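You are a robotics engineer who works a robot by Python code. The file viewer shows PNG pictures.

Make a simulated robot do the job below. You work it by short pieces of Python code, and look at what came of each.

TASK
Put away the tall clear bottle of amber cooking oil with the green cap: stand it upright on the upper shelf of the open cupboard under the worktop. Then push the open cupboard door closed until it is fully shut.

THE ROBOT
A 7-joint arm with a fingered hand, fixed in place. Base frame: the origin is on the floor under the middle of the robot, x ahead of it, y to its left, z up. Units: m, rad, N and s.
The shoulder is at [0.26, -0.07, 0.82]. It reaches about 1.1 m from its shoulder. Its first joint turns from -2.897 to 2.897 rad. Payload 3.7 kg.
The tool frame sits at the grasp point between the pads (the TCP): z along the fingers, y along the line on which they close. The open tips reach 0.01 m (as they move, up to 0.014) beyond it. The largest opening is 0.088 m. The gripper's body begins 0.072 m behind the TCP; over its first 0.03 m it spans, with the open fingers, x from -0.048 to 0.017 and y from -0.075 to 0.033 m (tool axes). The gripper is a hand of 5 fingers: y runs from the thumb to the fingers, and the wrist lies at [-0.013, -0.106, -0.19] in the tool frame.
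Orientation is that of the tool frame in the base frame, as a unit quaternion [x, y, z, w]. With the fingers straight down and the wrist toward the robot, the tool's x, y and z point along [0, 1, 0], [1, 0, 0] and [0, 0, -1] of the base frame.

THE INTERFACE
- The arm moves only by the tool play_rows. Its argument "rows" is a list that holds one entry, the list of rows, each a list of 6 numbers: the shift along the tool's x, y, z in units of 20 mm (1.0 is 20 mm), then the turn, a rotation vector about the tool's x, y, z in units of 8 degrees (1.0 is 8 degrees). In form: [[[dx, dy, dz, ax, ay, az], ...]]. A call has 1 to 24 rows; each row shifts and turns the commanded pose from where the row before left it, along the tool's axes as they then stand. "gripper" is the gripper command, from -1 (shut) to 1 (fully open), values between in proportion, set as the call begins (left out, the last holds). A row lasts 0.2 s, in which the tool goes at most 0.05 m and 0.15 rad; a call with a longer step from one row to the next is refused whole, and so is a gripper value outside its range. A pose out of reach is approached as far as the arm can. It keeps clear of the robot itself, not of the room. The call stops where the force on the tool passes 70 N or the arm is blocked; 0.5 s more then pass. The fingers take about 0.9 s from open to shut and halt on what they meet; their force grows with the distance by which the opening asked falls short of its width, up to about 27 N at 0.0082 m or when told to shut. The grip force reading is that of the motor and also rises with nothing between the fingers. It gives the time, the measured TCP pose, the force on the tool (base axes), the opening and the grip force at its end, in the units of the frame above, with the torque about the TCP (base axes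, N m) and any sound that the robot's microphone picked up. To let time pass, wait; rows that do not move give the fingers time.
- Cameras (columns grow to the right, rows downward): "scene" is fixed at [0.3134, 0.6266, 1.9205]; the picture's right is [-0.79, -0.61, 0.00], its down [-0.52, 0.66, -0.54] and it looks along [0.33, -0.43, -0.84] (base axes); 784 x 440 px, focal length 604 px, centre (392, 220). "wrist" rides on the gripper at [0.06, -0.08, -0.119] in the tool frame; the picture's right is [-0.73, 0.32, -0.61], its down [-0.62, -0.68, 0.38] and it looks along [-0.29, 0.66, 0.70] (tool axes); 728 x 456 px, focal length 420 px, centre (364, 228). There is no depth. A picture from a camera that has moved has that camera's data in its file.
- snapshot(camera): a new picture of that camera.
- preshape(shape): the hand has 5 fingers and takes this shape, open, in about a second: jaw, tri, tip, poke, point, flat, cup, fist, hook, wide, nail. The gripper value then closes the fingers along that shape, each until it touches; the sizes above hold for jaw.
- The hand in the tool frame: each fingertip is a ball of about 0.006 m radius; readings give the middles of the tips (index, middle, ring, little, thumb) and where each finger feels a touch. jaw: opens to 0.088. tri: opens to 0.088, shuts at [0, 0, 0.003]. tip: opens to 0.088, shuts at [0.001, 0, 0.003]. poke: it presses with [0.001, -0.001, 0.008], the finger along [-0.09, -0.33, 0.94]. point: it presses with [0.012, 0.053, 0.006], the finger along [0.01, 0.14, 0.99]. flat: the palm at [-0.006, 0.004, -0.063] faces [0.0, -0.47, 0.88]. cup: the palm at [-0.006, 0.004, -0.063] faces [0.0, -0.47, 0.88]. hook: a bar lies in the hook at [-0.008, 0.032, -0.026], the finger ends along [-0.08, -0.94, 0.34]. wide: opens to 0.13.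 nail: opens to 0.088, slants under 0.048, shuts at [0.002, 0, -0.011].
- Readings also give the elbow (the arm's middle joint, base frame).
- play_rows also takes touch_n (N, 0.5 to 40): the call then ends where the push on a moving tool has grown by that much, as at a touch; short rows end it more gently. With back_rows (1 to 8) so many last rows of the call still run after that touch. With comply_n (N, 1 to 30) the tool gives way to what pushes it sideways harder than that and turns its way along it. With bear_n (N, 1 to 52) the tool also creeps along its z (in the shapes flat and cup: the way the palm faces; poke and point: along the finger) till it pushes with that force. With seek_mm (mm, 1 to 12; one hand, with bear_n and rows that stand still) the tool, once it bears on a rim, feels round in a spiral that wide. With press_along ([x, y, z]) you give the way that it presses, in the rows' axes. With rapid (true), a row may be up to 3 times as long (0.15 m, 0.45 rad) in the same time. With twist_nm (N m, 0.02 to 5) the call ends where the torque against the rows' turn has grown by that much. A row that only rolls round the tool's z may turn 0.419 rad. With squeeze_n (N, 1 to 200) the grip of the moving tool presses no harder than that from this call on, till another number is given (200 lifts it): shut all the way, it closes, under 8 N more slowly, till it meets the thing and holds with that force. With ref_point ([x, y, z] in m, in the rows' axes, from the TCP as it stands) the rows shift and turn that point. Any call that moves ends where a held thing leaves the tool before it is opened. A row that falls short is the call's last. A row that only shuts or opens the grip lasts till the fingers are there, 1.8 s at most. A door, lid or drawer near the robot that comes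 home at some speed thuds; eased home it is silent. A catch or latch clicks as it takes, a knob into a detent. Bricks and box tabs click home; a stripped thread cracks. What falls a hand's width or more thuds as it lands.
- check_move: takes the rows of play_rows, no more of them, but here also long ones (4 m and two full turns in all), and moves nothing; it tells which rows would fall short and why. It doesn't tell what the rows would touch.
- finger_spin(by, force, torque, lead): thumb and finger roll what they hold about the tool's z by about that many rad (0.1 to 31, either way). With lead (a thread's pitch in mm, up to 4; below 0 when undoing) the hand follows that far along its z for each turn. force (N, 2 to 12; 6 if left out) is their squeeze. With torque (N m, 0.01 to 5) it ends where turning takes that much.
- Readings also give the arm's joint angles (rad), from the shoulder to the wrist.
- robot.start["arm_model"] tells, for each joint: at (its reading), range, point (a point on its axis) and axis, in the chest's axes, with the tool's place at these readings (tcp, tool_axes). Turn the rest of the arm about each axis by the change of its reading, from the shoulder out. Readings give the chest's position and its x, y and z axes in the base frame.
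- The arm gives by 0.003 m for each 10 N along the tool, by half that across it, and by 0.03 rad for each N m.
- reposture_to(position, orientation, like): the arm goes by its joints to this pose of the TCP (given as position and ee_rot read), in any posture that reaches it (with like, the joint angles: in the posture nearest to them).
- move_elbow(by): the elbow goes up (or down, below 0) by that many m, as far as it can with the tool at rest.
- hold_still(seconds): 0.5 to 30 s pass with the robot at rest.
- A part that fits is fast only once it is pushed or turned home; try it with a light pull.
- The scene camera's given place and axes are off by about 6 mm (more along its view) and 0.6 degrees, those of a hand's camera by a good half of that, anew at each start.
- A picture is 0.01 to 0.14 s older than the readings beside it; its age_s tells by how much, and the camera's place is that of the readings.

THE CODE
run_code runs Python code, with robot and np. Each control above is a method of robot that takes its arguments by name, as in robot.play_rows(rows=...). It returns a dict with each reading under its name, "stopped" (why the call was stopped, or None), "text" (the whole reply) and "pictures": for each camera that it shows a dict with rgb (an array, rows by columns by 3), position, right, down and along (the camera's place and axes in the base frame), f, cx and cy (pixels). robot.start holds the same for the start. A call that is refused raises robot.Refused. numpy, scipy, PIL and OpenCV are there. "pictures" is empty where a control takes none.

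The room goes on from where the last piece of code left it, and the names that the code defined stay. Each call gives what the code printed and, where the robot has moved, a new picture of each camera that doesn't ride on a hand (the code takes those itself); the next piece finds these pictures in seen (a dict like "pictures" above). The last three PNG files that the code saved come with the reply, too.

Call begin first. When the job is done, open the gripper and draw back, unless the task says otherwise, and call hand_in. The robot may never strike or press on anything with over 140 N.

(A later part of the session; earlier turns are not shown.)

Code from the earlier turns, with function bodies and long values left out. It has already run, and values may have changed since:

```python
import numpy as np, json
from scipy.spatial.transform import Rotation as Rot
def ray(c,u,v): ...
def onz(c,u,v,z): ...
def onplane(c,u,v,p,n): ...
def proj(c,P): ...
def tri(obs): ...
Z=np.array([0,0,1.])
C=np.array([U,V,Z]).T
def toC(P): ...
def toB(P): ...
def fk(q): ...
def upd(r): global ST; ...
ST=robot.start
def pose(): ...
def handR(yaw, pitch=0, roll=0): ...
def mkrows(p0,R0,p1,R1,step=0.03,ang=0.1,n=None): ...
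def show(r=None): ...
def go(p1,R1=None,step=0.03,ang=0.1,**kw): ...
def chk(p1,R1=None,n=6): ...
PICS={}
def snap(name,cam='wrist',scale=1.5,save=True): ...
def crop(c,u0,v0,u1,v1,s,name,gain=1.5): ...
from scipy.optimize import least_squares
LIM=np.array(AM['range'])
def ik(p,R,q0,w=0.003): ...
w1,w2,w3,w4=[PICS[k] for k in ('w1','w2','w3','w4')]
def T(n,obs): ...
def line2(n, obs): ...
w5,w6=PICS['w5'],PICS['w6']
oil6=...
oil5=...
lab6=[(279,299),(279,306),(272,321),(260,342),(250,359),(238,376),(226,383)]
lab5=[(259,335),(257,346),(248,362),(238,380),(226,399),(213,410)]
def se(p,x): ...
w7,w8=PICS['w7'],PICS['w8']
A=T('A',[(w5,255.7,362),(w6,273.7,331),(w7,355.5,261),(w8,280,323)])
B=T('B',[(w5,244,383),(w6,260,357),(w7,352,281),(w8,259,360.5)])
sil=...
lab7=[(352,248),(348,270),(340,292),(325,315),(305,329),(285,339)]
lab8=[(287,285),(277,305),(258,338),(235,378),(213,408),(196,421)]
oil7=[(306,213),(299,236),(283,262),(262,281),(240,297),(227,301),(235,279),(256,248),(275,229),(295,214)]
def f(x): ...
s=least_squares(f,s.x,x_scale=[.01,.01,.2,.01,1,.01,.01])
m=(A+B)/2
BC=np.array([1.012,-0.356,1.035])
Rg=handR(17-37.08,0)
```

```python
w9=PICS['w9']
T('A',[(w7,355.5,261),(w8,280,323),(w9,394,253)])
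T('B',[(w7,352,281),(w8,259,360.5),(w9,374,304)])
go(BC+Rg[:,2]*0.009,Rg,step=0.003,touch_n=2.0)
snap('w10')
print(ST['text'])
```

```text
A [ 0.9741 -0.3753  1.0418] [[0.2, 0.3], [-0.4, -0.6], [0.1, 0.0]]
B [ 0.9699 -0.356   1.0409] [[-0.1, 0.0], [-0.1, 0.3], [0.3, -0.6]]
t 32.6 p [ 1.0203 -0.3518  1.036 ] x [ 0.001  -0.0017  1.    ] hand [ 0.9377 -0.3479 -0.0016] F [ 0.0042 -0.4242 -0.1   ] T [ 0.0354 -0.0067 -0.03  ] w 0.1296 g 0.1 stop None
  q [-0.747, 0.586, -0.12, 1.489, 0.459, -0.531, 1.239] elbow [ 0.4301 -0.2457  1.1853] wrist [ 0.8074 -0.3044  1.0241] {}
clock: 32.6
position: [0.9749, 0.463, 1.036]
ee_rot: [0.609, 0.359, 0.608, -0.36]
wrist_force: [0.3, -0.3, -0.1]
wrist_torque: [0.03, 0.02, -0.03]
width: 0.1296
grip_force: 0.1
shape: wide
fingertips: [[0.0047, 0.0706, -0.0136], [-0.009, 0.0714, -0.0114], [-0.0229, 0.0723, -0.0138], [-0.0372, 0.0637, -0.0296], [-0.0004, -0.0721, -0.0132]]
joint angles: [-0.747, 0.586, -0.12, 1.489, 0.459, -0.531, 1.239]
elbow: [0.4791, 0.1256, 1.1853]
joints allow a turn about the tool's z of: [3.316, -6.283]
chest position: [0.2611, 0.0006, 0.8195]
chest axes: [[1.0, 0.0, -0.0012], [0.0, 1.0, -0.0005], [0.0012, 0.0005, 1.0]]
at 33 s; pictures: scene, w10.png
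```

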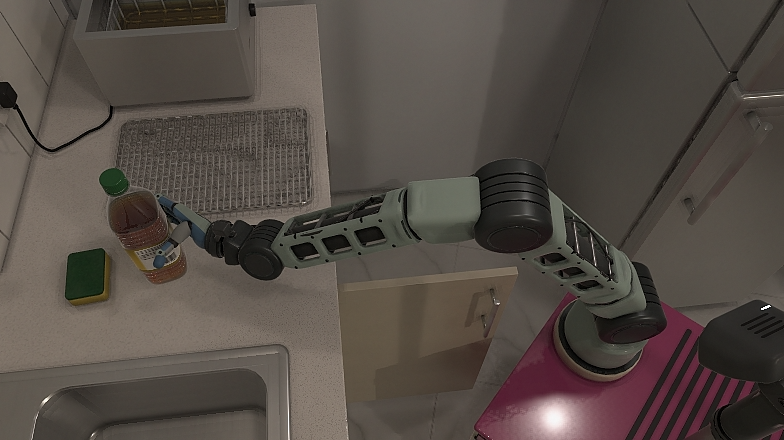

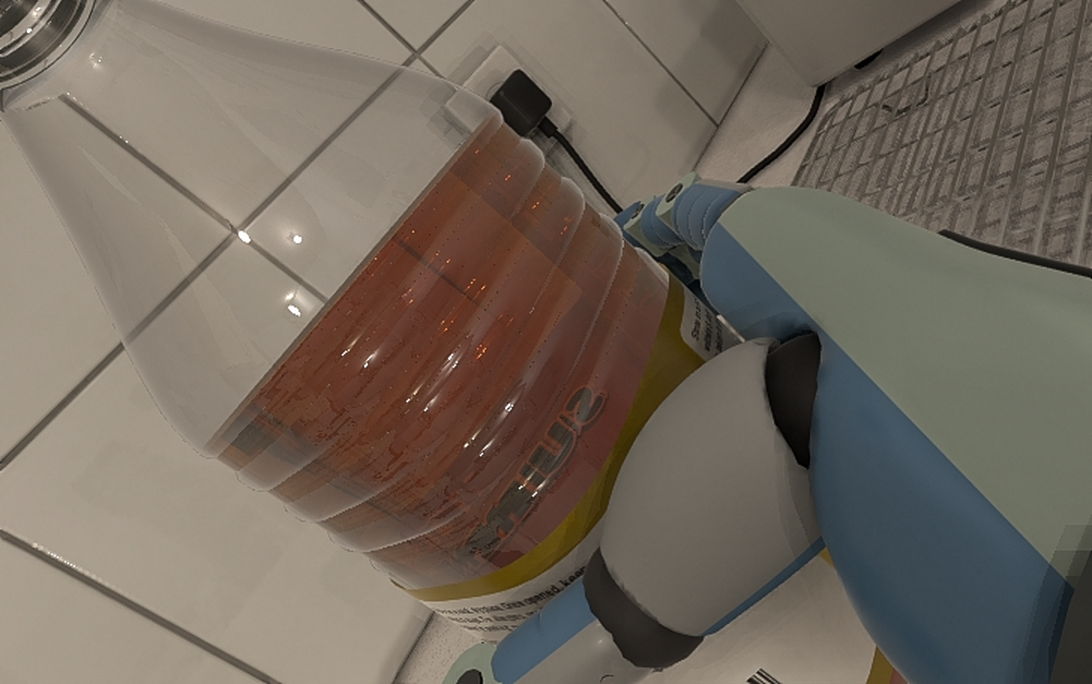

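```python
Z6=[0,0,0,0,0,0]
r=upd(robot.play_rows(rows=[[Z6]*12],gripper=-1,squeeze_n=6));print(r['text']);show()
snap('w11')
```

```text
clock: 36.8
position: [0.9755, 0.4623, 1.0345]
ee_rot: [0.609, 0.359, 0.609, -0.36]
wrist_force: [-1.0, -1.0, 0.0]
mean force: [0.04, -1.67, 0.25]
wrist_torque: [-0.04, -0.06, -0.01]
width: 0.0733
grip_force: 6.0
shape: wide
fingertips: [[0.0052, 0.0464, 0.0025], [-0.0093, 0.0407, 0.0031], [-0.0227, 0.0403, -0.0003], [-0.0364, 0.0451, -0.0152], [-0.0005, -0.0486, 0.0012]]
touch: [[0.0071, 0.0344, -0.0258], [-0.0087, 0.0368, 0.003], [-0.023, 0.0369, -0.0007], [-0.0371, 0.0334, -0.0256], [0.001, -0.0394, -0.0233]]
joint angles: [-0.749, 0.585, -0.122, 1.491, 0.457, -0.534, 1.237]
elbow: [0.477, 0.1257, 1.1846]
joints allow a turn about the tool's z of: [3.316, -6.283]
chest position: [0.261, 0.0006, 0.8196]
chest axes: [[1.0, 0.0, -0.0011], [0.0, 1.0, -0.0004], [0.0011, 0.0004, 1.0]]
t 36.8 p [ 1.0202 -0.3527  1.0345] x [-0.0003 -0.0014  1.    ] hand [ 0.9375 -0.3486 -0.0002] F [-1.4141 -0.0141  0.    ] T [-0.0706 -0.0148 -0.01  ] w 0.0733 g 6.0 stop None
  q [-0.749, 0.585, -0.122, 1.491, 0.457, -0.534, 1.237] elbow [ 0.4286 -0.2441  1.1846] wrist [ 0.8069 -0.304   1.0241] {'touch': [[0.0071, 0.0344, -0.0258], [-0.0087, 0.0368, 0.003], [-0.023, 0.0369, -0.0007], [-0.0371, 0.0334, -0.0256], [0.001, -0.0394, -0.0233]]}
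at 37 s; pictures: scene, w11.png
```

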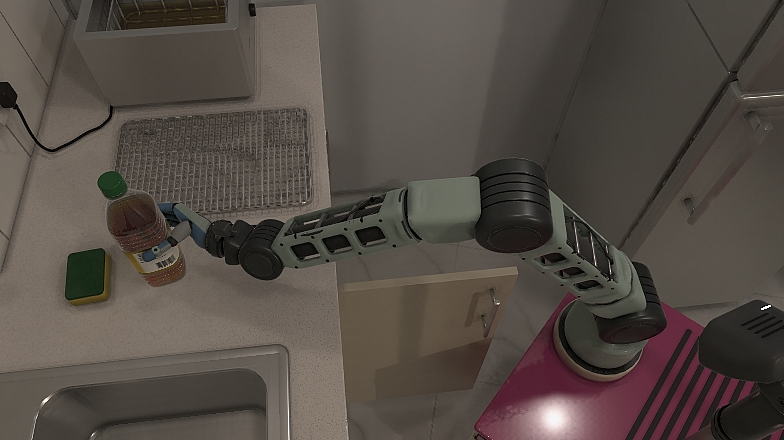

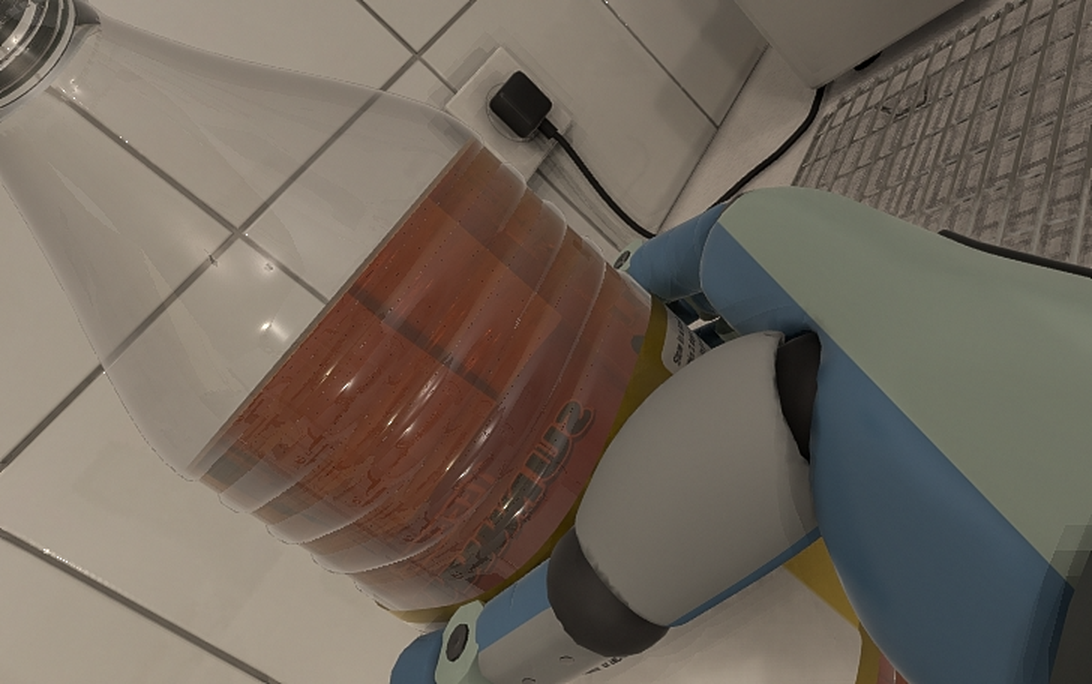

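```python
r=upd(robot.play_rows(rows=[[Z6]*6],gripper=-1,squeeze_n=26));print(r['text'])
snap('w12')
p0,R0=pose()
go(p0+[0,0,0.025],Rg,step=0.004)
r=upd(robot.hold_still(seconds=1.5));print(r['text'])
snap('w13')
```

```text
clock: 38.1
position: [0.9757, 0.4619, 1.0345]
ee_rot: [0.609, 0.361, 0.609, -0.358]
wrist_force: [-1.7, -1.7, 0.5]
mean force: [-1.3, -1.75, 0.62]
wrist_torque: [-0.18, -0.11, -0.05]
width: 0.0707
grip_force: 25.9
shape: wide
fingertips: [[0.0049, 0.0411, 0.0044], [-0.009, 0.0383, 0.0039], [-0.0227, 0.0392, 0.0], [-0.0363, 0.043, -0.0129], [-0.0004, -0.0449, 0.0018]]
touch: [[0.0059, 0.0325, -0.0238], [-0.0088, 0.0364, 0.0033], [-0.0229, 0.0361, -0.0002], [-0.0374, 0.0328, -0.0246], [0.0009, -0.0387, -0.022]]
joint angles: [-0.749, 0.585, -0.122, 1.492, 0.457, -0.534, 1.237]
elbow: [0.4775, 0.1264, 1.1862]
joints allow a turn about the tool's z of: [3.316, -6.283]
chest position: [0.261, 0.0005, 0.8196]
chest axes: [[1.0, 0.0, -0.0011], [0.0, 1.0, -0.0004], [0.0011, 0.0004, 1.0]]
t 40.5 p [ 1.0195 -0.353   1.0592] x [ 0.0014 -0.0003  1.    ] hand [ 0.9403 -0.3408 -0.0014] F [ 0.4999 -0.49   -8.2   ] T [ 0.0146 -0.0423  0.    ] w 0.0714 g 25.7 stop None
  q [-0.745, 0.562, -0.122, 1.464, 0.468, -0.482, 1.216] elbow [ 0.4217 -0.2474  1.1921] wrist [ 0.8058 -0.3063  1.05  ] {'touch': [[0.0061, 0.0327, -0.0237], [-0.0113, 0.0348, 0.0039], [-0.0236, 0.035, -0.0001], [-0.0379, 0.0329, -0.0256], [0.0004, -0.0401, -0.0223]]}
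clock: 42.0
position: [0.9753, 0.4617, 1.059]
ee_rot: [0.608, 0.362, 0.607, -0.362]
wrist_force: [-0.7, -0.2, -9.4]
mean force: [0.06, -0.15, -8.62]
wrist_torque: [-0.03, -0.01, 0.03]
width: 0.0719
grip_force: 25.1
shape: wide
fingertips: [[0.0044, 0.0428, 0.0033], [-0.0102, 0.0376, 0.0039], [-0.0239, 0.038, 0.0003], [-0.0374, 0.0425, -0.0134], [-0.0008, -0.0464, 0.0005]]
touch: [[0.0063, 0.0334, -0.0242], [-0.0106, 0.0341, 0.0039], [-0.024, 0.0352, 0.0006], [-0.038, 0.0325, -0.025], [-0.0001, -0.0411, -0.0218]]
joint angles: [-0.745, 0.562, -0.122, 1.464, 0.468, -0.482, 1.216]
elbow: [0.4743, 0.1185, 1.1921]
chest position: [0.2613, 0.0008, 0.8195]
chest axes: [[1.0, 0.0, -0.0015], [0.0, 1.0, -0.0007], [0.0015, 0.0007, 1.0]]
at 42 s; pictures: scene, w12.png, w13.png
```

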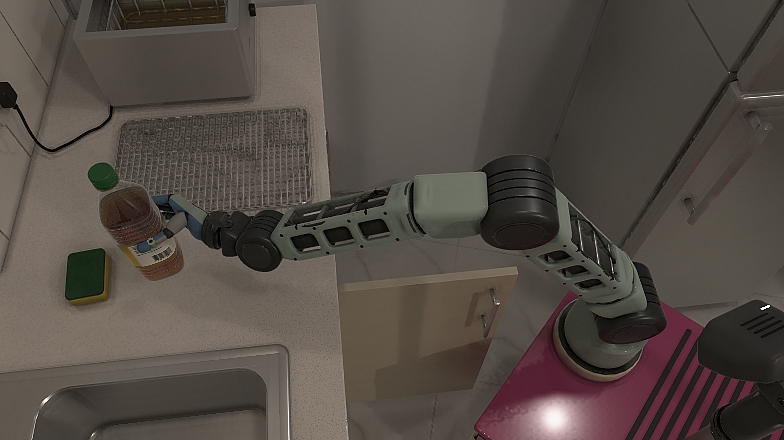

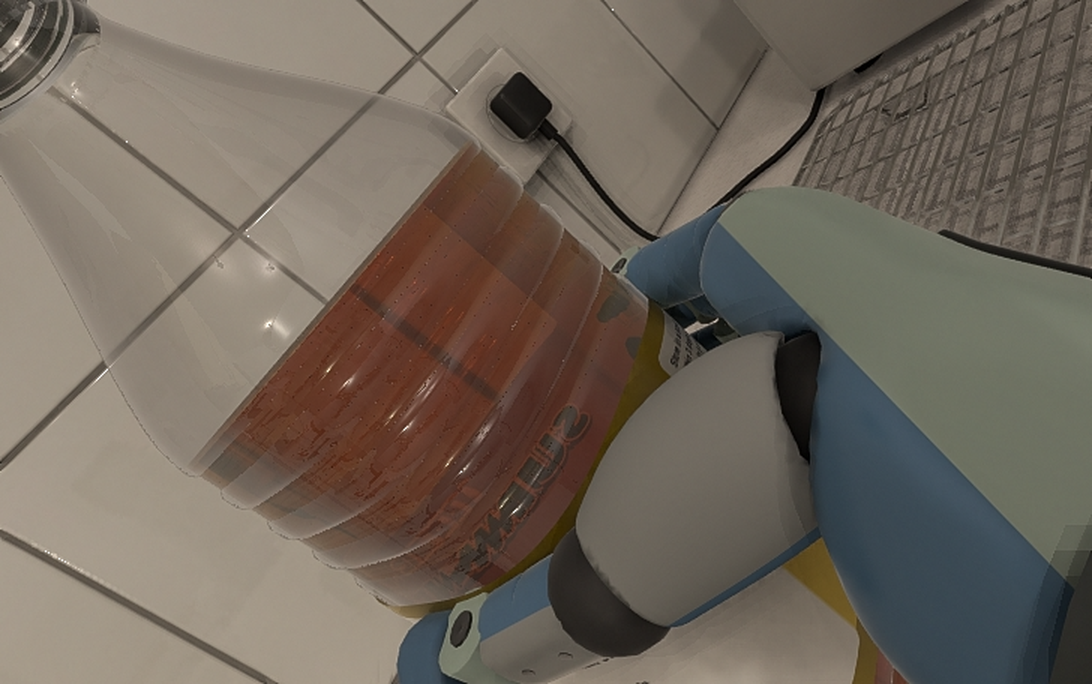

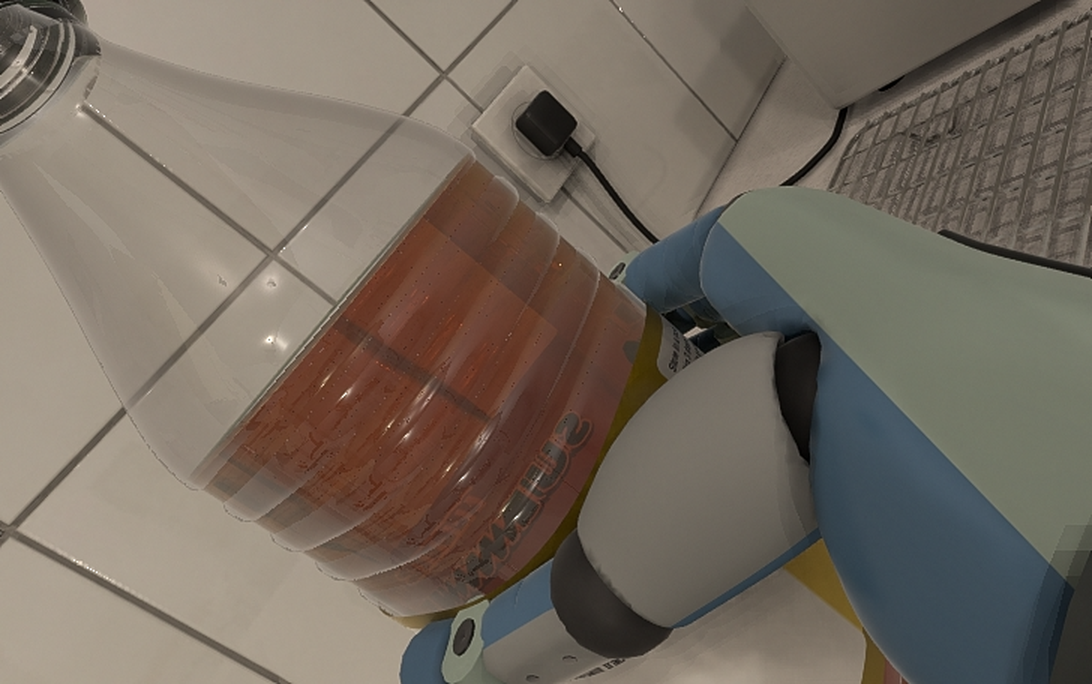

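```python
r=upd(robot.hold_still(seconds=3));show()
snap('w14')
def boxd(P,lo,hi): return np.linalg.norm(np.maximum(0,np.maximum(np.array(lo)-P,P-np.array(hi))),axis=-1)
OBS=dict(door=([0.35,-0.313,0.15],[0.73,-0.29,0.872]),top=([0.71,-1.1,0.86],[1.3,0.5,0.912]),rdoor=([0.73,-1.1,0.1],[0.755,-0.675,0.87]))
def clear(q):
    pts=fk(q)[0]@C
    out={}
    for n,(i,j) in dict(upper=(1,3),el=(3,4),fore=(4,5),wr=(5,6)).items():
        S=pts[i]+np.linspace(0,1,30)[:,None]*(pts[j]-pts[i])
        for o,(lo,hi) in OBS.items():
            d=boxd(S,lo,hi).min()
            if d<0.16: out[n+'-'+o]=round(float(d),3)
    return out
q=np.array(ST['joint angles'])
Rp=handR(-12,0)
for P in [(1.0,-0.37,1.08),(0.8,-0.45,1.08),(0.62,-0.52,1.08),(0.62,-0.52,0.9),(0.62,-0.52,0.68),(0.75,-0.51,0.68),(0.87,-0.5,0.65)]:
    q,e=ik(np.array(P),Rp,q);print(P,q,round(e,4),fk(q)[0][3]@C,clear(q))
```

```text
t 45.0 p [ 1.0197 -0.353   1.059 ] x [ 0.0014 -0.0003  1.    ] hand [ 0.9403 -0.3408 -0.0014] F [-0.0771  0.6357 -9.6   ] T [-0.0421 -0.0287  0.01  ] w 0.0716 g 25.7 stop None
  q [-0.745, 0.562, -0.124, 1.464, 0.468, -0.482, 1.216] elbow [ 0.4217 -0.2474  1.1921] wrist [ 0.8057 -0.3072  1.05  ] {'touch': [[0.0064, 0.0333, -0.0236], [-0.0093, 0.035, 0.0042], [-0.0246, 0.0348, 0.0007], [-0.038, 0.0319, -0.025], [0.0005, -0.0401, -0.0222]]}
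(1.0, -0.37, 1.08) [-0.5236  0.5159  0.0929  1.4958  0.088  -0.4422  1.4462] 0.0001 [ 0.3957 -0.2939  1.2052] {'upper-door': 0.153, 'fore-top': 0.155, 'wr-top': 0.155}
(0.8, -0.45, 1.08) [-0.2839  0.1874  0.0727  1.9955 -0.3592 -0.64    1.8503] 0.0001 [ 0.2509 -0.289   1.2705] {}
(0.62, -0.52, 1.08) [-0.1059 -0.028  -0.126   2.2575 -0.8282 -0.8508  2.1903] 0.0001 [ 0.1558 -0.2531  1.2874] {}
(0.62, -0.52, 0.9) [-0.1004  0.3109 -0.1364  2.4321 -0.6296 -1.2643  1.8381] 0.0 [ 0.2754 -0.3496  1.2515] {}
(0.62, -0.52, 0.68) [-0.0687  0.8885 -0.0961  2.3721 -0.5634 -1.7091  1.5723] 0.0 [ 0.4294 -0.4866  1.082 ] {'upper-door': 0.11}
(0.75, -0.51, 0.68) [-0.1834  0.9064  0.0075  2.136  -0.3808 -1.4764  1.6028] 0.0 [ 0.463  -0.4505  1.0748] {'upper-door': 0.093}
(0.87, -0.5, 0.65) [-0.2728  1.0326  0.0602  1.8334 -0.2739 -1.2907  1.5954] 0.0 [ 0.5077 -0.4325  1.0234] {'upper-door': 0.06, 'el-door': 0.153, 'el-top': 0.132, 'fore-door': 0.151, 'fore-top': 0.114}
at 45 s; pictures: scene, w14.png
```

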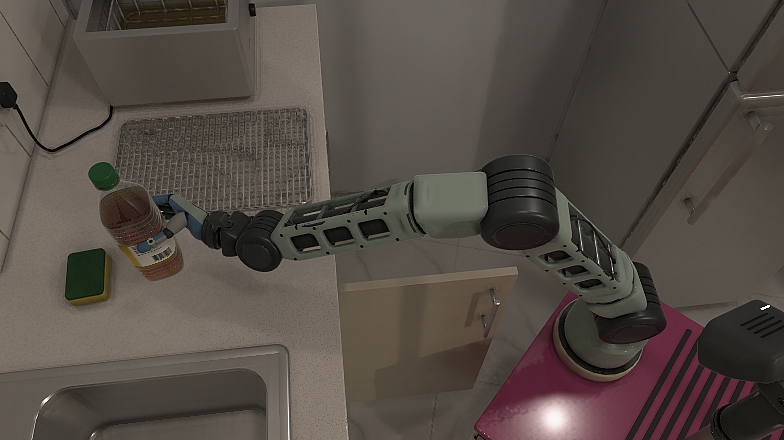

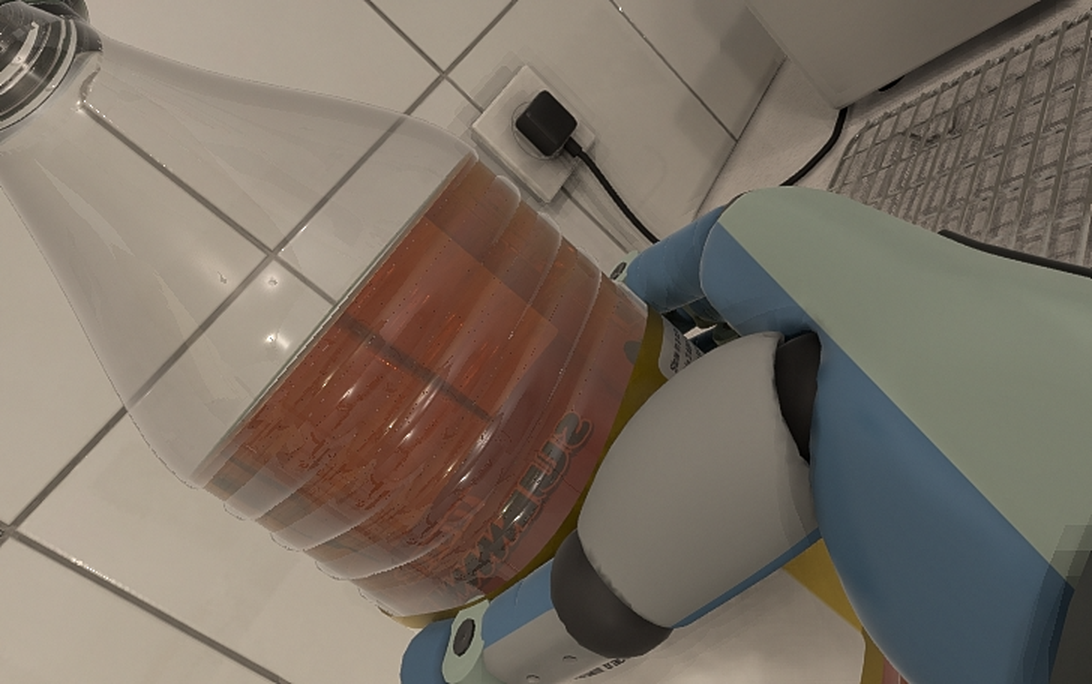

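```python
def ik3(p,R,q0,j3):
    pb=toB(p);Rb=C@R
    def f(q):
        _,t,Rq,_=fk(q)
        return np.r_[t-pb,0.3*Rot.from_matrix(Rq@Rb.T).as_rotvec(),0.1*(q[2]-j3)]
    s=least_squares(f,np.clip(q0,LIM[:,0]+.01,LIM[:,1]-.01),bounds=(LIM[:,0],LIM[:,1]))
    return s.x,np.linalg.norm(s.fun[:6])
q0=q.copy()
for P,yaw in [((0.85,-0.51,0.65),-10),((0.85,-0.53,0.65),0),((0.85,-0.53,0.65),8)]:
  for j3 in (0.2,0,-0.2,-0.4,-0.6,-0.9):
    q,e=ik3(np.array(P),handR(yaw),q0,j3);print(P,yaw,j3,np.round(q,2),round(e,4),fk(q)[0][3]@C,clear(q))
```

```text
(0.85, -0.51, 0.65) -10 0.2 [-0.12  1.04  0.2   1.86 -0.39 -1.27  1.51] 0.0 [ 0.4761 -0.4833  1.022 ] {'upper-door': 0.078, 'fore-top': 0.14}
(0.85, -0.51, 0.65) -10 0 [-0.28  1.02  0.    1.86 -0.34 -1.33  1.65] 0.0 [ 0.5056 -0.4325  1.0271] {'upper-door': 0.062, 'el-door': 0.159, 'el-top': 0.14, 'fore-door': 0.158, 'fore-top': 0.125}
(0.85, -0.51, 0.65) -10 -0.2 [-0.44  1.04 -0.2   1.86 -0.27 -1.38  1.8 ] 0.0 [ 0.5322 -0.3803  1.022 ] {'upper-door': 0.051, 'el-door': 0.121, 'el-top': 0.12, 'fore-door': 0.122, 'fore-top': 0.111}
(0.85, -0.51, 0.65) -10 -0.4 [-0.59  1.08 -0.4   1.86 -0.2  -1.41  1.96] 0.0 [ 0.556  -0.3259  1.0061] {'upper-door': 0.041, 'el-door': 0.078, 'el-top': 0.103, 'fore-door': 0.081, 'fore-top': 0.099}
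(0.85, -0.51, 0.65) -10 -0.6 [-0.74  1.15 -0.6   1.86 -0.11 -1.44  2.13] 0.0 [ 0.5762 -0.2695  0.9773] {'upper-door': 0.047, 'upper-top': 0.149, 'el-door': 0.03, 'el-top': 0.088, 'fore-door': 0.036, 'fore-top': 0.088}
(0.85, -0.51, 0.65) -10 -0.9 [-0.95  1.34 -0.9   1.86  0.04 -1.45  2.43] 0.0 [ 0.5952 -0.1839  0.9023] {'upper-door': 0.08, 'upper-top': 0.115, 'el-door': 0.003, 'el-top': 0.085, 'fore-door': 0.0, 'fore-top': 0.085}
(0.85, -0.53, 0.65) 0 0.2 [-0.04  1.06  0.2   1.77 -0.68 -1.21  1.63] 0.0 [ 0.4594 -0.512   1.0113] {'upper-door': 0.088, 'fore-top': 0.149, 'fore-rdoor': 0.149, 'wr-rdoor': 0.118}
(0.85, -0.53, 0.65) 0 0 [-0.19  1.05 -0.    1.77 -0.61 -1.3   1.75] 0.0 [ 0.4918 -0.4655  1.0162] {'upper-door': 0.068, 'el-top': 0.15, 'fore-top': 0.133, 'fore-rdoor': 0.149, 'wr-rdoor': 0.118}
(0.85, -0.53, 0.65) 0 -0.2 [-0.34  1.06 -0.2   1.77 -0.53 -1.38  1.88] 0.0 [ 0.5217 -0.4174  1.0112] {'upper-door': 0.049, 'el-door': 0.157, 'el-top': 0.128, 'fore-top': 0.118, 'fore-rdoor': 0.149, 'wr-rdoor': 0.118}
(0.85, -0.53, 0.65) 0 -0.4 [-0.49  1.1  -0.4   1.77 -0.44 -1.45  2.02] 0.0 [ 0.549  -0.3673  0.9957] {'upper-door': 0.036, 'el-door': 0.114, 'el-top': 0.108, 'fore-door': 0.127, 'fore-top': 0.103, 'fore-rdoor': 0.149, 'wr-rdoor': 0.118}
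(0.85, -0.53, 0.65) 0 -0.6 [-0.64  1.18 -0.6   1.77 -0.34 -1.52  2.17] 0.0 [ 0.5731 -0.3154  0.9679] {'upper-door': 0.027, 'upper-top': 0.148, 'el-door': 0.064, 'el-top': 0.09, 'fore-door': 0.088, 'fore-top': 0.09, 'fore-rdoor': 0.149, 'wr-rdoor': 0.118}
(0.85, -0.53, 0.65) 0 -0.9 [-0.83  1.35 -0.9   1.77 -0.14 -1.58  2.45] 0.0 [ 0.5986 -0.2372  0.897 ] {'upper-door': 0.054, 'upper-top': 0.111, 'el-door': 0.0, 'el-top': 0.083, 'fore-door': 0.03, 'fore-top': 0.084, 'fore-rdoor': 0.149, 'wr-rdoor': 0.118}
(0.85, -0.53, 0.65) 8 0.2 [-0.01  1.08  0.2   1.7  -0.87 -1.2   1.73] 0.0 [ 0.4536 -0.5241  1.0027] {'upper-door': 0.092, 'fore-top': 0.149, 'fore-rdoor': 0.123, 'wr-rdoor': 0.097}
(0.85, -0.53, 0.65) 8 0 [-0.16  1.07 -0.    1.7  -0.79 -1.3   1.83] 0.0 [ 0.4867 -0.4799  1.0076] {'upper-door': 0.07, 'el-top': 0.152, 'fore-top': 0.133, 'fore-rdoor': 0.123, 'wr-rdoor': 0.097}
(0.85, -0.53, 0.65) 8 -0.2 [-0.31  1.08 -0.2   1.7  -0.7  -1.4   1.94] 0.0 [ 0.5175 -0.4341  1.0026] {'upper-door': 0.049, 'el-top': 0.13, 'fore-top': 0.118, 'fore-rdoor': 0.123, 'wr-rdoor': 0.097}
(0.85, -0.53, 0.65) 8 -0.4 [-0.45  1.12 -0.4   1.7  -0.6  -1.49  2.06] 0.0 [ 0.5457 -0.3865  0.9874] {'upper-door': 0.033, 'el-door': 0.127, 'el-top': 0.109, 'fore-door': 0.149, 'fore-top': 0.104, 'fore-rdoor': 0.123, 'wr-rdoor': 0.097}
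(0.85, -0.53, 0.65) 8 -0.6 [-0.59  1.19 -0.6   1.7  -0.48 -1.58  2.2 ] 0.0 [ 0.5708 -0.3374  0.9604] {'upper-door': 0.018, 'upper-top': 0.147, 'el-door': 0.078, 'el-top': 0.09, 'fore-door': 0.112, 'fore-top': 0.09, 'fore-rdoor': 0.123, 'wr-rdoor': 0.097}
(0.85, -0.53, 0.65) 8 -0.9 [-0.78  1.36 -0.9   1.7  -0.25 -1.68  2.46] 0.0 [ 0.5983 -0.264   0.8923] {'upper-door': 0.032, 'upper-top': 0.112, 'el-door': 0.0, 'el-top': 0.083, 'fore-door': 0.058, 'fore-top': 0.084, 'fore-rdoor': 0.123, 'wr-rdoor': 0.097}
at 45 s; pictures: none, as the robot has not moved
```

```python
for P,yaw in [((0.85,-0.52,0.65),-8)]:
  for j3 in (0.4,0.6,0.8,1.0):
    q,e=ik3(np.array(P),handR(yaw),q0,j3);print(P,yaw,j3,np.round(q,2),round(e,4),fk(q)[0][3]@C,clear(q))
Rp=handR(-8,0)
go((1.01,-0.355,1.10),Rg,step=0.012)
go((0.80,-0.44,1.10),handR(-14),step=0.018)
go((0.615,-0.53,1.08),Rp,step=0.018)
snap('w15')
```

```text
(0.85, -0.52, 0.65) -8 0.4 [ 0.06  1.09  0.4   1.84 -0.51 -1.18  1.39] 0.0 [ 0.4369 -0.5407  1.0036] {'upper-door': 0.102, 'wr-rdoor': 0.148}
(0.85, -0.52, 0.65) -8 0.6 [ 0.21  1.16  0.6   1.84 -0.56 -1.09  1.22] 0.0 [ 0.3996 -0.5868  0.9751] {'upper-door': 0.124, 'wr-rdoor': 0.148}
(0.85, -0.52, 0.65) -8 0.8 [ 0.35  1.27  0.8   1.84 -0.59 -0.99  1.04] 0.0 [ 0.3589 -0.6288  0.9307] {'upper-door': 0.146, 'wr-rdoor': 0.148}
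(0.85, -0.52, 0.65) -8 1.0 [ 0.48  1.42  1.    1.84 -0.6  -0.87  0.81] 0.0 [ 0.3163 -0.6616  0.8668] {'wr-rdoor': 0.148}
t 46.4 p [ 1.0102 -0.3554  1.1002] x [-0.0078 -0.0083  0.9999] hand [ 0.941  -0.339   0.0046] F [-0.5013  0.6314 -8.8   ] T [-0.014  -0.0143 -0.01  ] w 0.0716 g 26.1 stop None
  q [-0.77, 0.515, -0.166, 1.447, 0.497, -0.421, 1.203] elbow [ 0.4007 -0.2394  1.2041] wrist [ 0.7954 -0.3088  1.0894] {'touch': [[0.0063, 0.0327, -0.0239], [-0.0105, 0.0353, 0.0043], [-0.0231, 0.0346, 0.0011], [-0.0379, 0.0322, -0.0247], [-0.0002, -0.0407, -0.022]]}
t 49.4 p [ 0.7981 -0.4394  1.1004] x [-0.0005 -0.0028  1.    ] hand [ 0.969  -0.2479 -0.0002] F [-0.2814 -0.1442 -8.8   ] T [-0.0069 -0.0213  0.03  ] w 0.0718 g 26.3 stop None
  q [-0.33, 0.145, 0.063, 1.988, -0.246, -0.574, 1.77] elbow [ 0.2356 -0.2773  1.2776] wrist [ 0.582  -0.4134  1.0906] {'touch': [[0.0054, 0.0332, -0.0236], [-0.0103, 0.035, 0.004], [-0.0238, 0.0352, 0.0012], [-0.0372, 0.0321, -0.0257], [-0.0001, -0.0405, -0.0221]]}
t 52.7 p [ 0.6163 -0.5301  1.0819] x [0.0067 0.0077 0.9999] hand [ 0.9909 -0.1363 -0.0056] F [  0.8471   0.1499 -10.    ] T [-0.0207 -0.0497 -0.02  ] w 0.0718 g 25.7 stop None
  q [-0.03, -0.002, -0.103, 2.217, -0.967, -0.918, 2.281] elbow [ 0.1641 -0.2637  1.2889] wrist [ 0.3991 -0.529   1.0717] {'touch': [[0.0066, 0.0328, -0.0243], [-0.0102, 0.0346, 0.0043], [-0.024, 0.0347, 0.0011], [-0.038, 0.0317, -0.0249], [-0.0008, -0.0406, -0.0222]]}
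at 53 s; pictures: scene, w15.png
```

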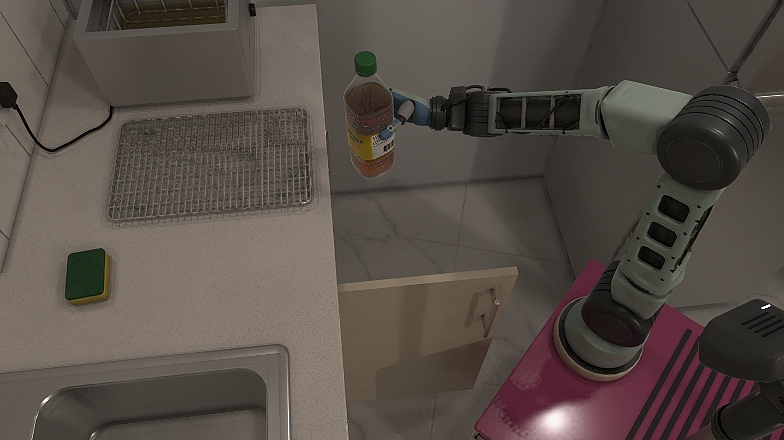

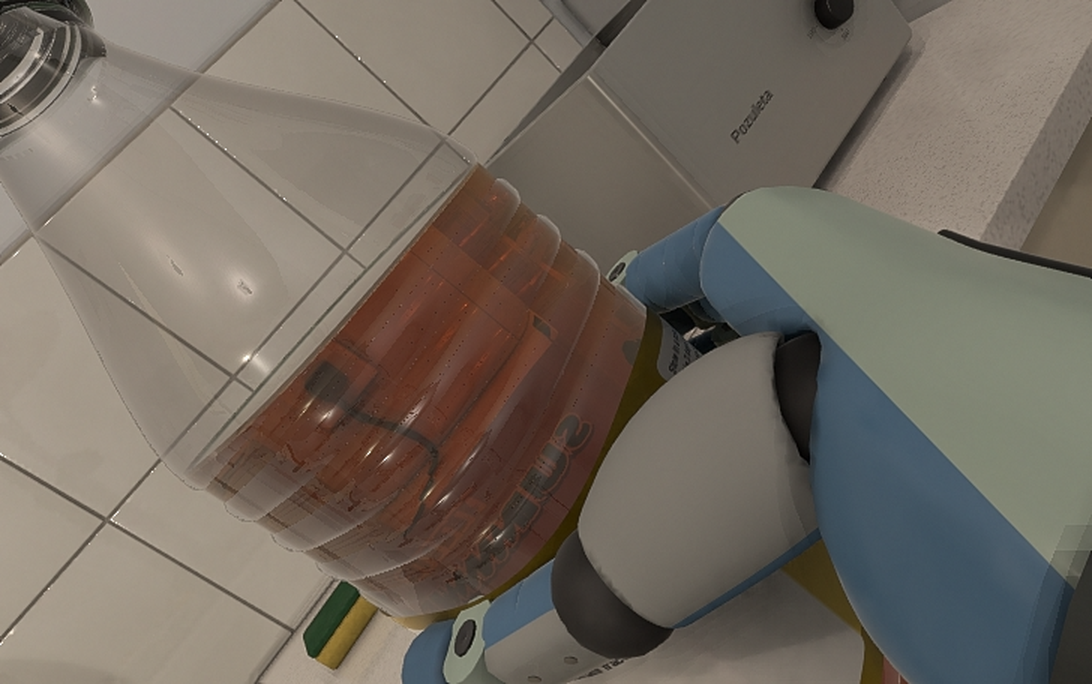

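```python
def swivel(q):
    pts=fk(q)[0]@C;s,e,w=pts[1],pts[3],pts[5];a=(w-s)/np.linalg.norm(w-s)
    up=Z-a*(a@Z);up/=np.linalg.norm(up);rt=np.cross(a,up);d=e-s
    return np.degrees(np.arctan2(d@rt,d@up))
def iks(p,R,q0,sw):
    pb=toB(p);Rb=C@R
    def f(q):
        _,t,Rq,_=fk(q)
        return np.r_[t-pb,0.3*Rot.from_matrix(Rq@Rb.T).as_rotvec(),0.003*(swivel(q)-sw)]
    s=least_squares(f,np.clip(q0,LIM[:,0]+.01,LIM[:,1]-.01),bounds=(LIM[:,0],LIM[:,1]))
    return s.x,np.linalg.norm(s.fun)
q=np.array(ST['joint angles']);print(swivel(q))
print(swivel(ik3(np.array((0.85,-0.52,0.65)),Rp,q0,0.6)[0]))
go((0.605,-0.53,0.92),Rp,step=0.018)
q=np.array(ST['joint angles']);print(swivel(q));p0,R0=pose()
for sw in (0,8,16,24,32):
    q2,e=iks(p0,R0,q,sw);m=fk((q+q2)/2)
    print(sw,q2,round(e,4),toC(m[1])-p0,np.degrees(Rot.from_matrix(m[2].T@C@R0).magnitude()));q=q2
```

```text
-0.01806993225933565
32.87329495176001
t 55.1 p [ 0.6071 -0.528   0.92  ] x [-0.0044 -0.0008  1.    ] hand [ 0.9906 -0.1382  0.0042] F [-0.7113  0.4172 -8.8   ] T [-0.021  -0.0214 -0.01  ] w 0.0721 g 25.8 stop None
  q [-0.058, 0.276, -0.164, 2.403, -0.784, -1.267, 1.927] elbow [ 0.2604 -0.3474  1.2578] wrist [ 0.3891 -0.5277  0.9074] {'touch': [[0.0059, 0.0332, -0.023], [-0.0099, 0.0348, 0.0036], [-0.0242, 0.0351, 0.0009], [-0.0387, 0.0324, -0.0255], [-0.0003, -0.0395, -0.022]]}
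-2.63644327141753
0 [ 0.0901  0.2756  0.0015  2.402  -0.7809 -1.2336  1.8931] 0.0 [-0.0003  0.0003  0.0002] 0.08328069731292705
8 [ 0.5105  0.305   0.471   2.402  -0.7759 -1.1384  1.7891] 0.0 [ 0.0007 -0.0005 -0.0042] 0.42330577311694473
16 [ 0.8046  0.3795  0.8147  2.4019 -0.7592 -1.0442  1.6794] 0.0 [ 0.0009 -0.0001 -0.0039] 0.3823882396745957
24 [ 0.9819  0.4783  1.0424  2.4019 -0.7289 -0.9524  1.5609] 0.0 [ 0.0008 -0.     -0.0028] 0.26787669226626987
32 [ 1.087   0.5891  1.1992  2.4019 -0.6825 -0.8644  1.4302] 0.0 [ 0.0006 -0.     -0.0019] 0.17152560826085397
at 55 s; pictures: scene
```

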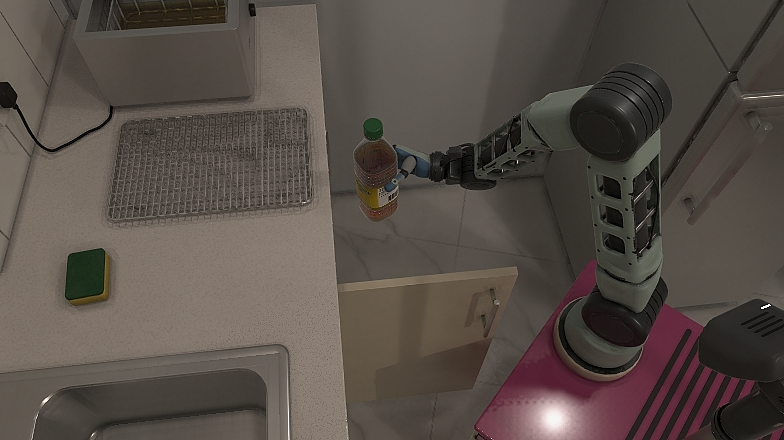

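```python
go((0.61,-0.53,0.77),Rp,step=0.018)
q=np.array(ST['joint angles']);print(swivel(q),clear(q));p0,R0=pose()
pb=list(ST['position']);ob=list(ST['ee_rot'])
def setsw(sw):
    q=np.array(ST['joint angles']);p0,R0=pose()
    q2,e=iks(p0,R0,q,sw);m=fk((q+q2)/2)
    print(sw,q2,round(e,4),toC(m[1])-p0)
    r=upd(robot.reposture_to(position=list(ST['position']),orientation=list(ST['ee_rot']),like=q2.tolist()));show();print(swivel(ST['joint angles']))
setsw(swivel(q)+10)
snap('w16')
```

```text
t 57.2 p [ 0.6083 -0.5302  0.7698] x [-0.0002 -0.0014  1.    ] hand [ 0.9907 -0.1374 -0.    ] F [ 0.4957 -0.0658 -8.2   ] T [-0.0137 -0.0426 -0.01  ] w 0.0721 g 26.4 stop None
  q [-0.035, 0.649, -0.138, 2.41, -0.71, -1.559, 1.691] elbow [ 0.3646 -0.449   1.1654] wrist [ 0.3911 -0.529   0.7598] {'touch': [[0.0058, 0.0333, -0.0228], [-0.0106, 0.0349, 0.0039], [-0.0236, 0.0347, 0.0005], [-0.0378, 0.0323, -0.0255], [-0.0006, -0.0388, -0.0223]]}
-4.844277429547559 {'upper-door': 0.149}
5.155722570452441 [ 0.2209  0.6569  0.1464  2.4071 -0.7465 -1.4496  1.5634] 0.0 [-0.0001  0.0003 -0.0018]
t 58.5 p [ 0.6075 -0.5297  0.771 ] x [ 0.005 -0.005  1.   ] hand [ 0.9907 -0.1374 -0.0057] F [-0.42   -0.4285 -7.8   ] T [-0.0424 -0.0004  0.01  ] w 0.0724 g 26.2 stop None
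  q [0.237, 0.649, 0.168, 2.412, -0.745, -1.435, 1.557] elbow [ 0.3126 -0.4956  1.1659] wrist [ 0.3909 -0.5283  0.7606] {'touch': [[0.0063, 0.0344, -0.0234], [-0.0091, 0.0349, 0.0046], [-0.0238, 0.0348, 0.0013], [-0.0378, 0.0327, -0.0246], [0.0009, -0.0393, -0.0208]]}
5.848520838160079
at 59 s; pictures: scene, w16.png
```

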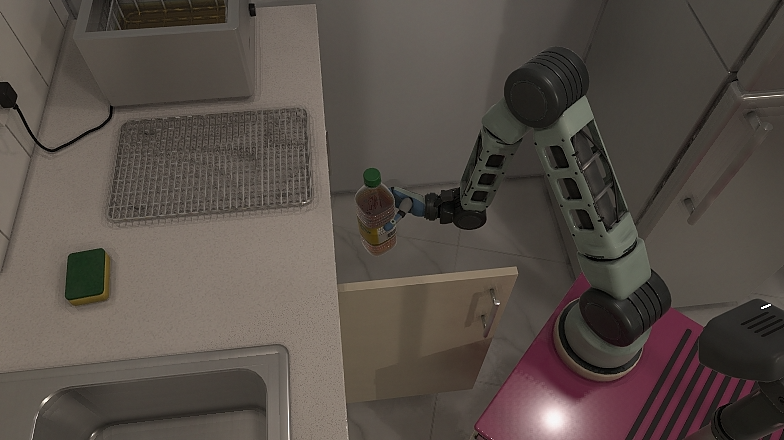

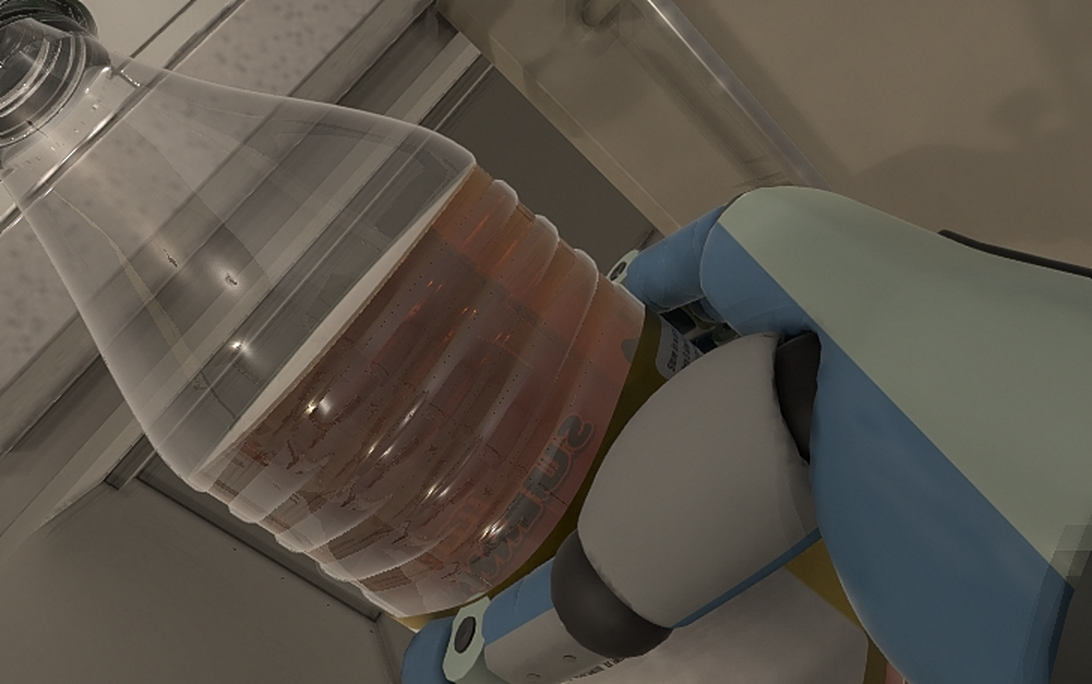

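```python
for sw in (16,26,36): setsw(sw)
go((0.62,-0.52,0.676),Rp,step=0.015)
q=np.array(ST['joint angles']);print(swivel(q),clear(q))
snap('w17')
```

```text
16 [ 0.4792  0.6988  0.4378  2.4105 -0.7661 -1.3151  1.4324] 0.0 [ 0.0005  0.001  -0.0025]
t 59.9 p [ 0.6072 -0.5292  0.7707] x [ 0.0063 -0.0066  1.    ] hand [ 0.9904 -0.1393 -0.0071] F [ 0.2156 -0.3514 -7.6   ] T [ 0.0006 -0.0566 -0.02  ] w 0.0725 g 26.1 stop None
  q [0.485, 0.695, 0.449, 2.416, -0.761, -1.311, 1.426] elbow [ 0.2536 -0.5386  1.152 ] wrist [ 0.39   -0.5272  0.7616] {'touch': [[0.0057, 0.0339, -0.0234], [-0.0097, 0.035, 0.0038], [-0.0238, 0.035, 0.0005], [-0.0373, 0.0324, -0.025], [-0.0002, -0.0403, -0.0214]]}
16.306658279257437
26 [ 0.6735  0.7795  0.6645  2.4126 -0.7643 -1.198   1.3031] 0.0 [ 0.0004  0.0015 -0.0017]
t 60.8 p [ 0.6067 -0.529   0.7703] x [ 0.0075 -0.0081  0.9999] hand [ 0.9901 -0.1413 -0.0085] F [-0.5628 -0.2885 -8.2   ] T [-0.0067 -0.0354 -0.03  ] w 0.0726 g 25.5 stop None
  q [0.681, 0.778, 0.675, 2.417, -0.759, -1.194, 1.297] elbow [ 0.2019 -0.579   1.1298] wrist [ 0.3892 -0.5273  0.7613] {'touch': [[0.0063, 0.0347, -0.0236], [-0.01, 0.035, 0.0045], [-0.0244, 0.0351, 0.0014], [-0.038, 0.0333, -0.0252], [0.0003, -0.0407, -0.0215]]}
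26.314060033378322
36 [ 0.8251  0.8854  0.8488  2.4146 -0.7458 -1.0823  1.1662] 0.0 [ 0.0003  0.0009 -0.0014]
t 61.8 p [ 0.6068 -0.5295  0.7707] x [ 0.0076 -0.0067  0.9999] hand [ 0.9903 -0.1401 -0.0085] F [-1.0684  0.7672 -9.    ] T [-0.0213  0.0069  0.    ] w 0.0725 g 25.4 stop None
  q [0.836, 0.888, 0.862, 2.417, -0.744, -1.073, 1.155] elbow [ 0.1545 -0.6125  1.0944] wrist [ 0.3886 -0.5278  0.7612] {'touch': [[0.0053, 0.0336, -0.0224], [-0.0107, 0.0352, 0.0034], [-0.0242, 0.0348, 0.0007], [-0.0378, 0.0332, -0.0255], [0.0001, -0.0397, -0.0209]]}
36.543133266985116
t 63.6 p [ 0.6192 -0.5186  0.6753] x [-0.0025 -0.0082  1.    ] hand [ 0.9905 -0.1393  0.0014] F [ 0.0042 -0.4242 -8.5   ] T [-0.0349 -0.0498  0.03  ] w 0.0725 g 26.4 stop None
  q [0.733, 1.129, 0.74, 2.349, -0.808, -1.173, 1.007] elbow [ 0.1911 -0.6632  0.991 ] wrist [ 0.4017 -0.5173  0.6641] {'touch': [[0.0057, 0.0345, -0.0229], [-0.01, 0.035, 0.004], [-0.0233, 0.035, 0.0004], [-0.0379, 0.0331, -0.0246], [0.0009, -0.0391, -0.0215]]}
41.02715543295904 {}
at 64 s; pictures: scene, w17.png
```

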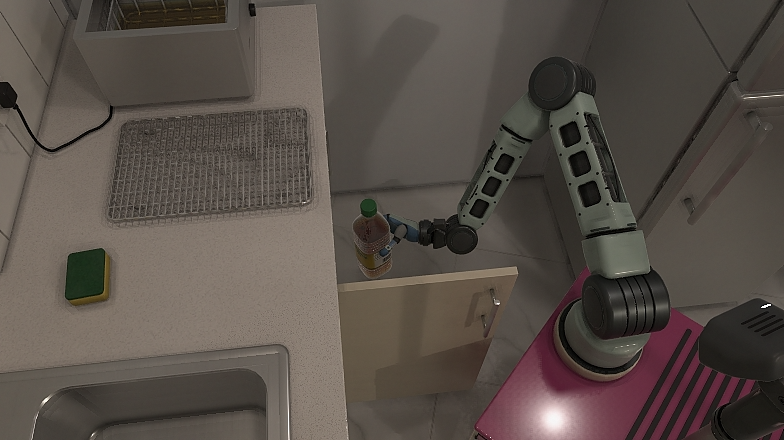

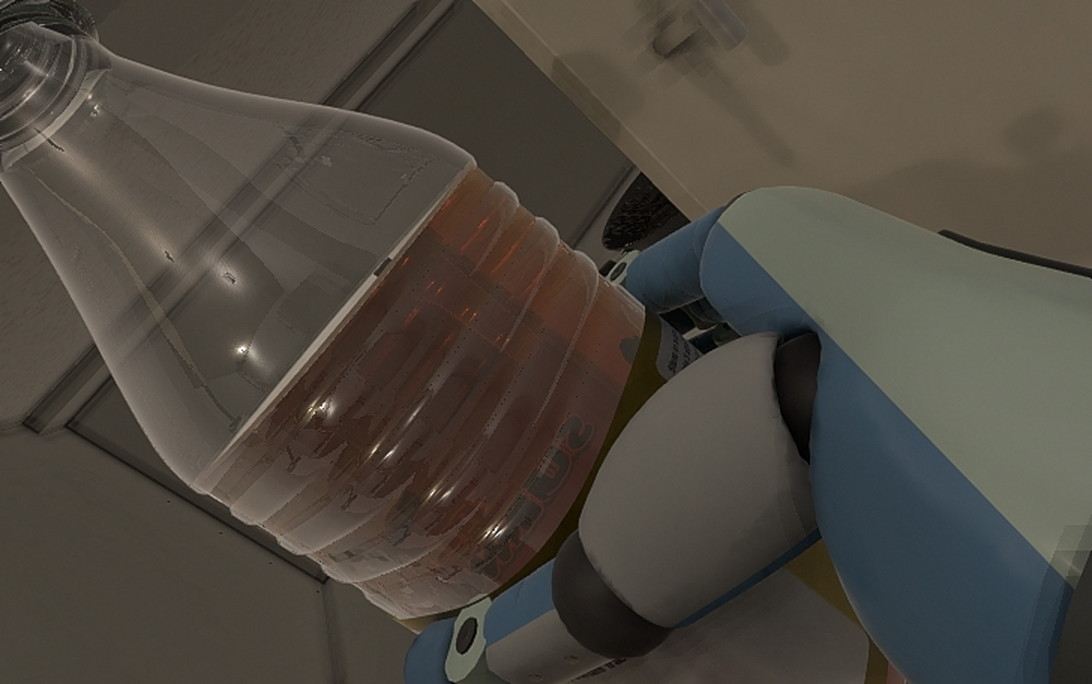

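```python
for P in [(0.70,-0.515,0.676),(0.79,-0.51,0.676),(0.865,-0.505,0.674)]:
    r=go(P,Rp,step=0.008,touch_n=3.5)
    q=np.array(ST['joint angles']);print(swivel(q),clear(q))
    if r['stopped'] or min(list(clear(q).values())+[1])<0.11: break
snap('w18')
```

```text
t 67.4 p [ 0.7011 -0.5156  0.6768] x [-0.0005  0.0072  1.    ] hand [ 0.9906 -0.1382  0.0015] F [-0.2913  0.8457 -8.3   ] T [-0.0067 -0.0354 -0.01  ] w 0.0726 g 25.8 stop None
  q [0.597, 1.155, 0.791, 2.21, -0.684, -1.122, 0.99] elbow [ 0.2506 -0.6531  0.9841] wrist [ 0.4827 -0.5139  0.666 ] {'touch': [[0.0062, 0.0348, -0.0229], [-0.0101, 0.0354, 0.0048], [-0.0236, 0.0348, 0.0006], [-0.0379, 0.0334, -0.0246], [-0.0004, -0.039, -0.0212]]}
43.461092539188954 {}
t 71.4 p [ 0.7888 -0.51    0.6749] x [-0.0014  0.0002  1.    ] hand [ 0.9905 -0.1393  0.0014] F [ 0.1442 -0.2814 -8.9   ] T [-0.0424 -0.0004 -0.01  ] w 0.0727 g 26.4 stop None
  q [0.452, 1.199, 0.822, 2.026, -0.588, -1.052, 1.0] elbow [ 0.3147 -0.6392  0.964 ] wrist [ 0.5715 -0.5083  0.6634] {'touch': [[0.0052, 0.0339, -0.0211], [-0.0102, 0.0351, 0.0046], [-0.0242, 0.0352, 0.0012], [-0.0384, 0.0333, -0.025], [0.0005, -0.0385, -0.0215]]}
45.48178230046391 {}
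t 75.0 p [ 0.8659 -0.5062  0.6729] x [ 0.0064 -0.0052  1.    ] hand [ 0.9903 -0.1404 -0.0071] F [-0.0071  0.7071 -8.9   ] T [-0.0139 -0.0284 -0.04  ] w 0.0723 g 26.3 stop None
  q [0.333, 1.237, 0.84, 1.845, -0.52, -0.963, 1.004] elbow [ 0.3668 -0.6213  0.949 ] wrist [ 0.6479 -0.5038  0.6649] {'touch': [[0.0054, 0.0338, -0.0218], [-0.0102, 0.0354, 0.0052], [-0.0237, 0.0355, 0.0013], [-0.0372, 0.0333, -0.0248], [0.0005, -0.0402, -0.0207]]}
46.72603192708753 {'upper-door': 0.143}
at 75 s; pictures: scene, w18.png
```

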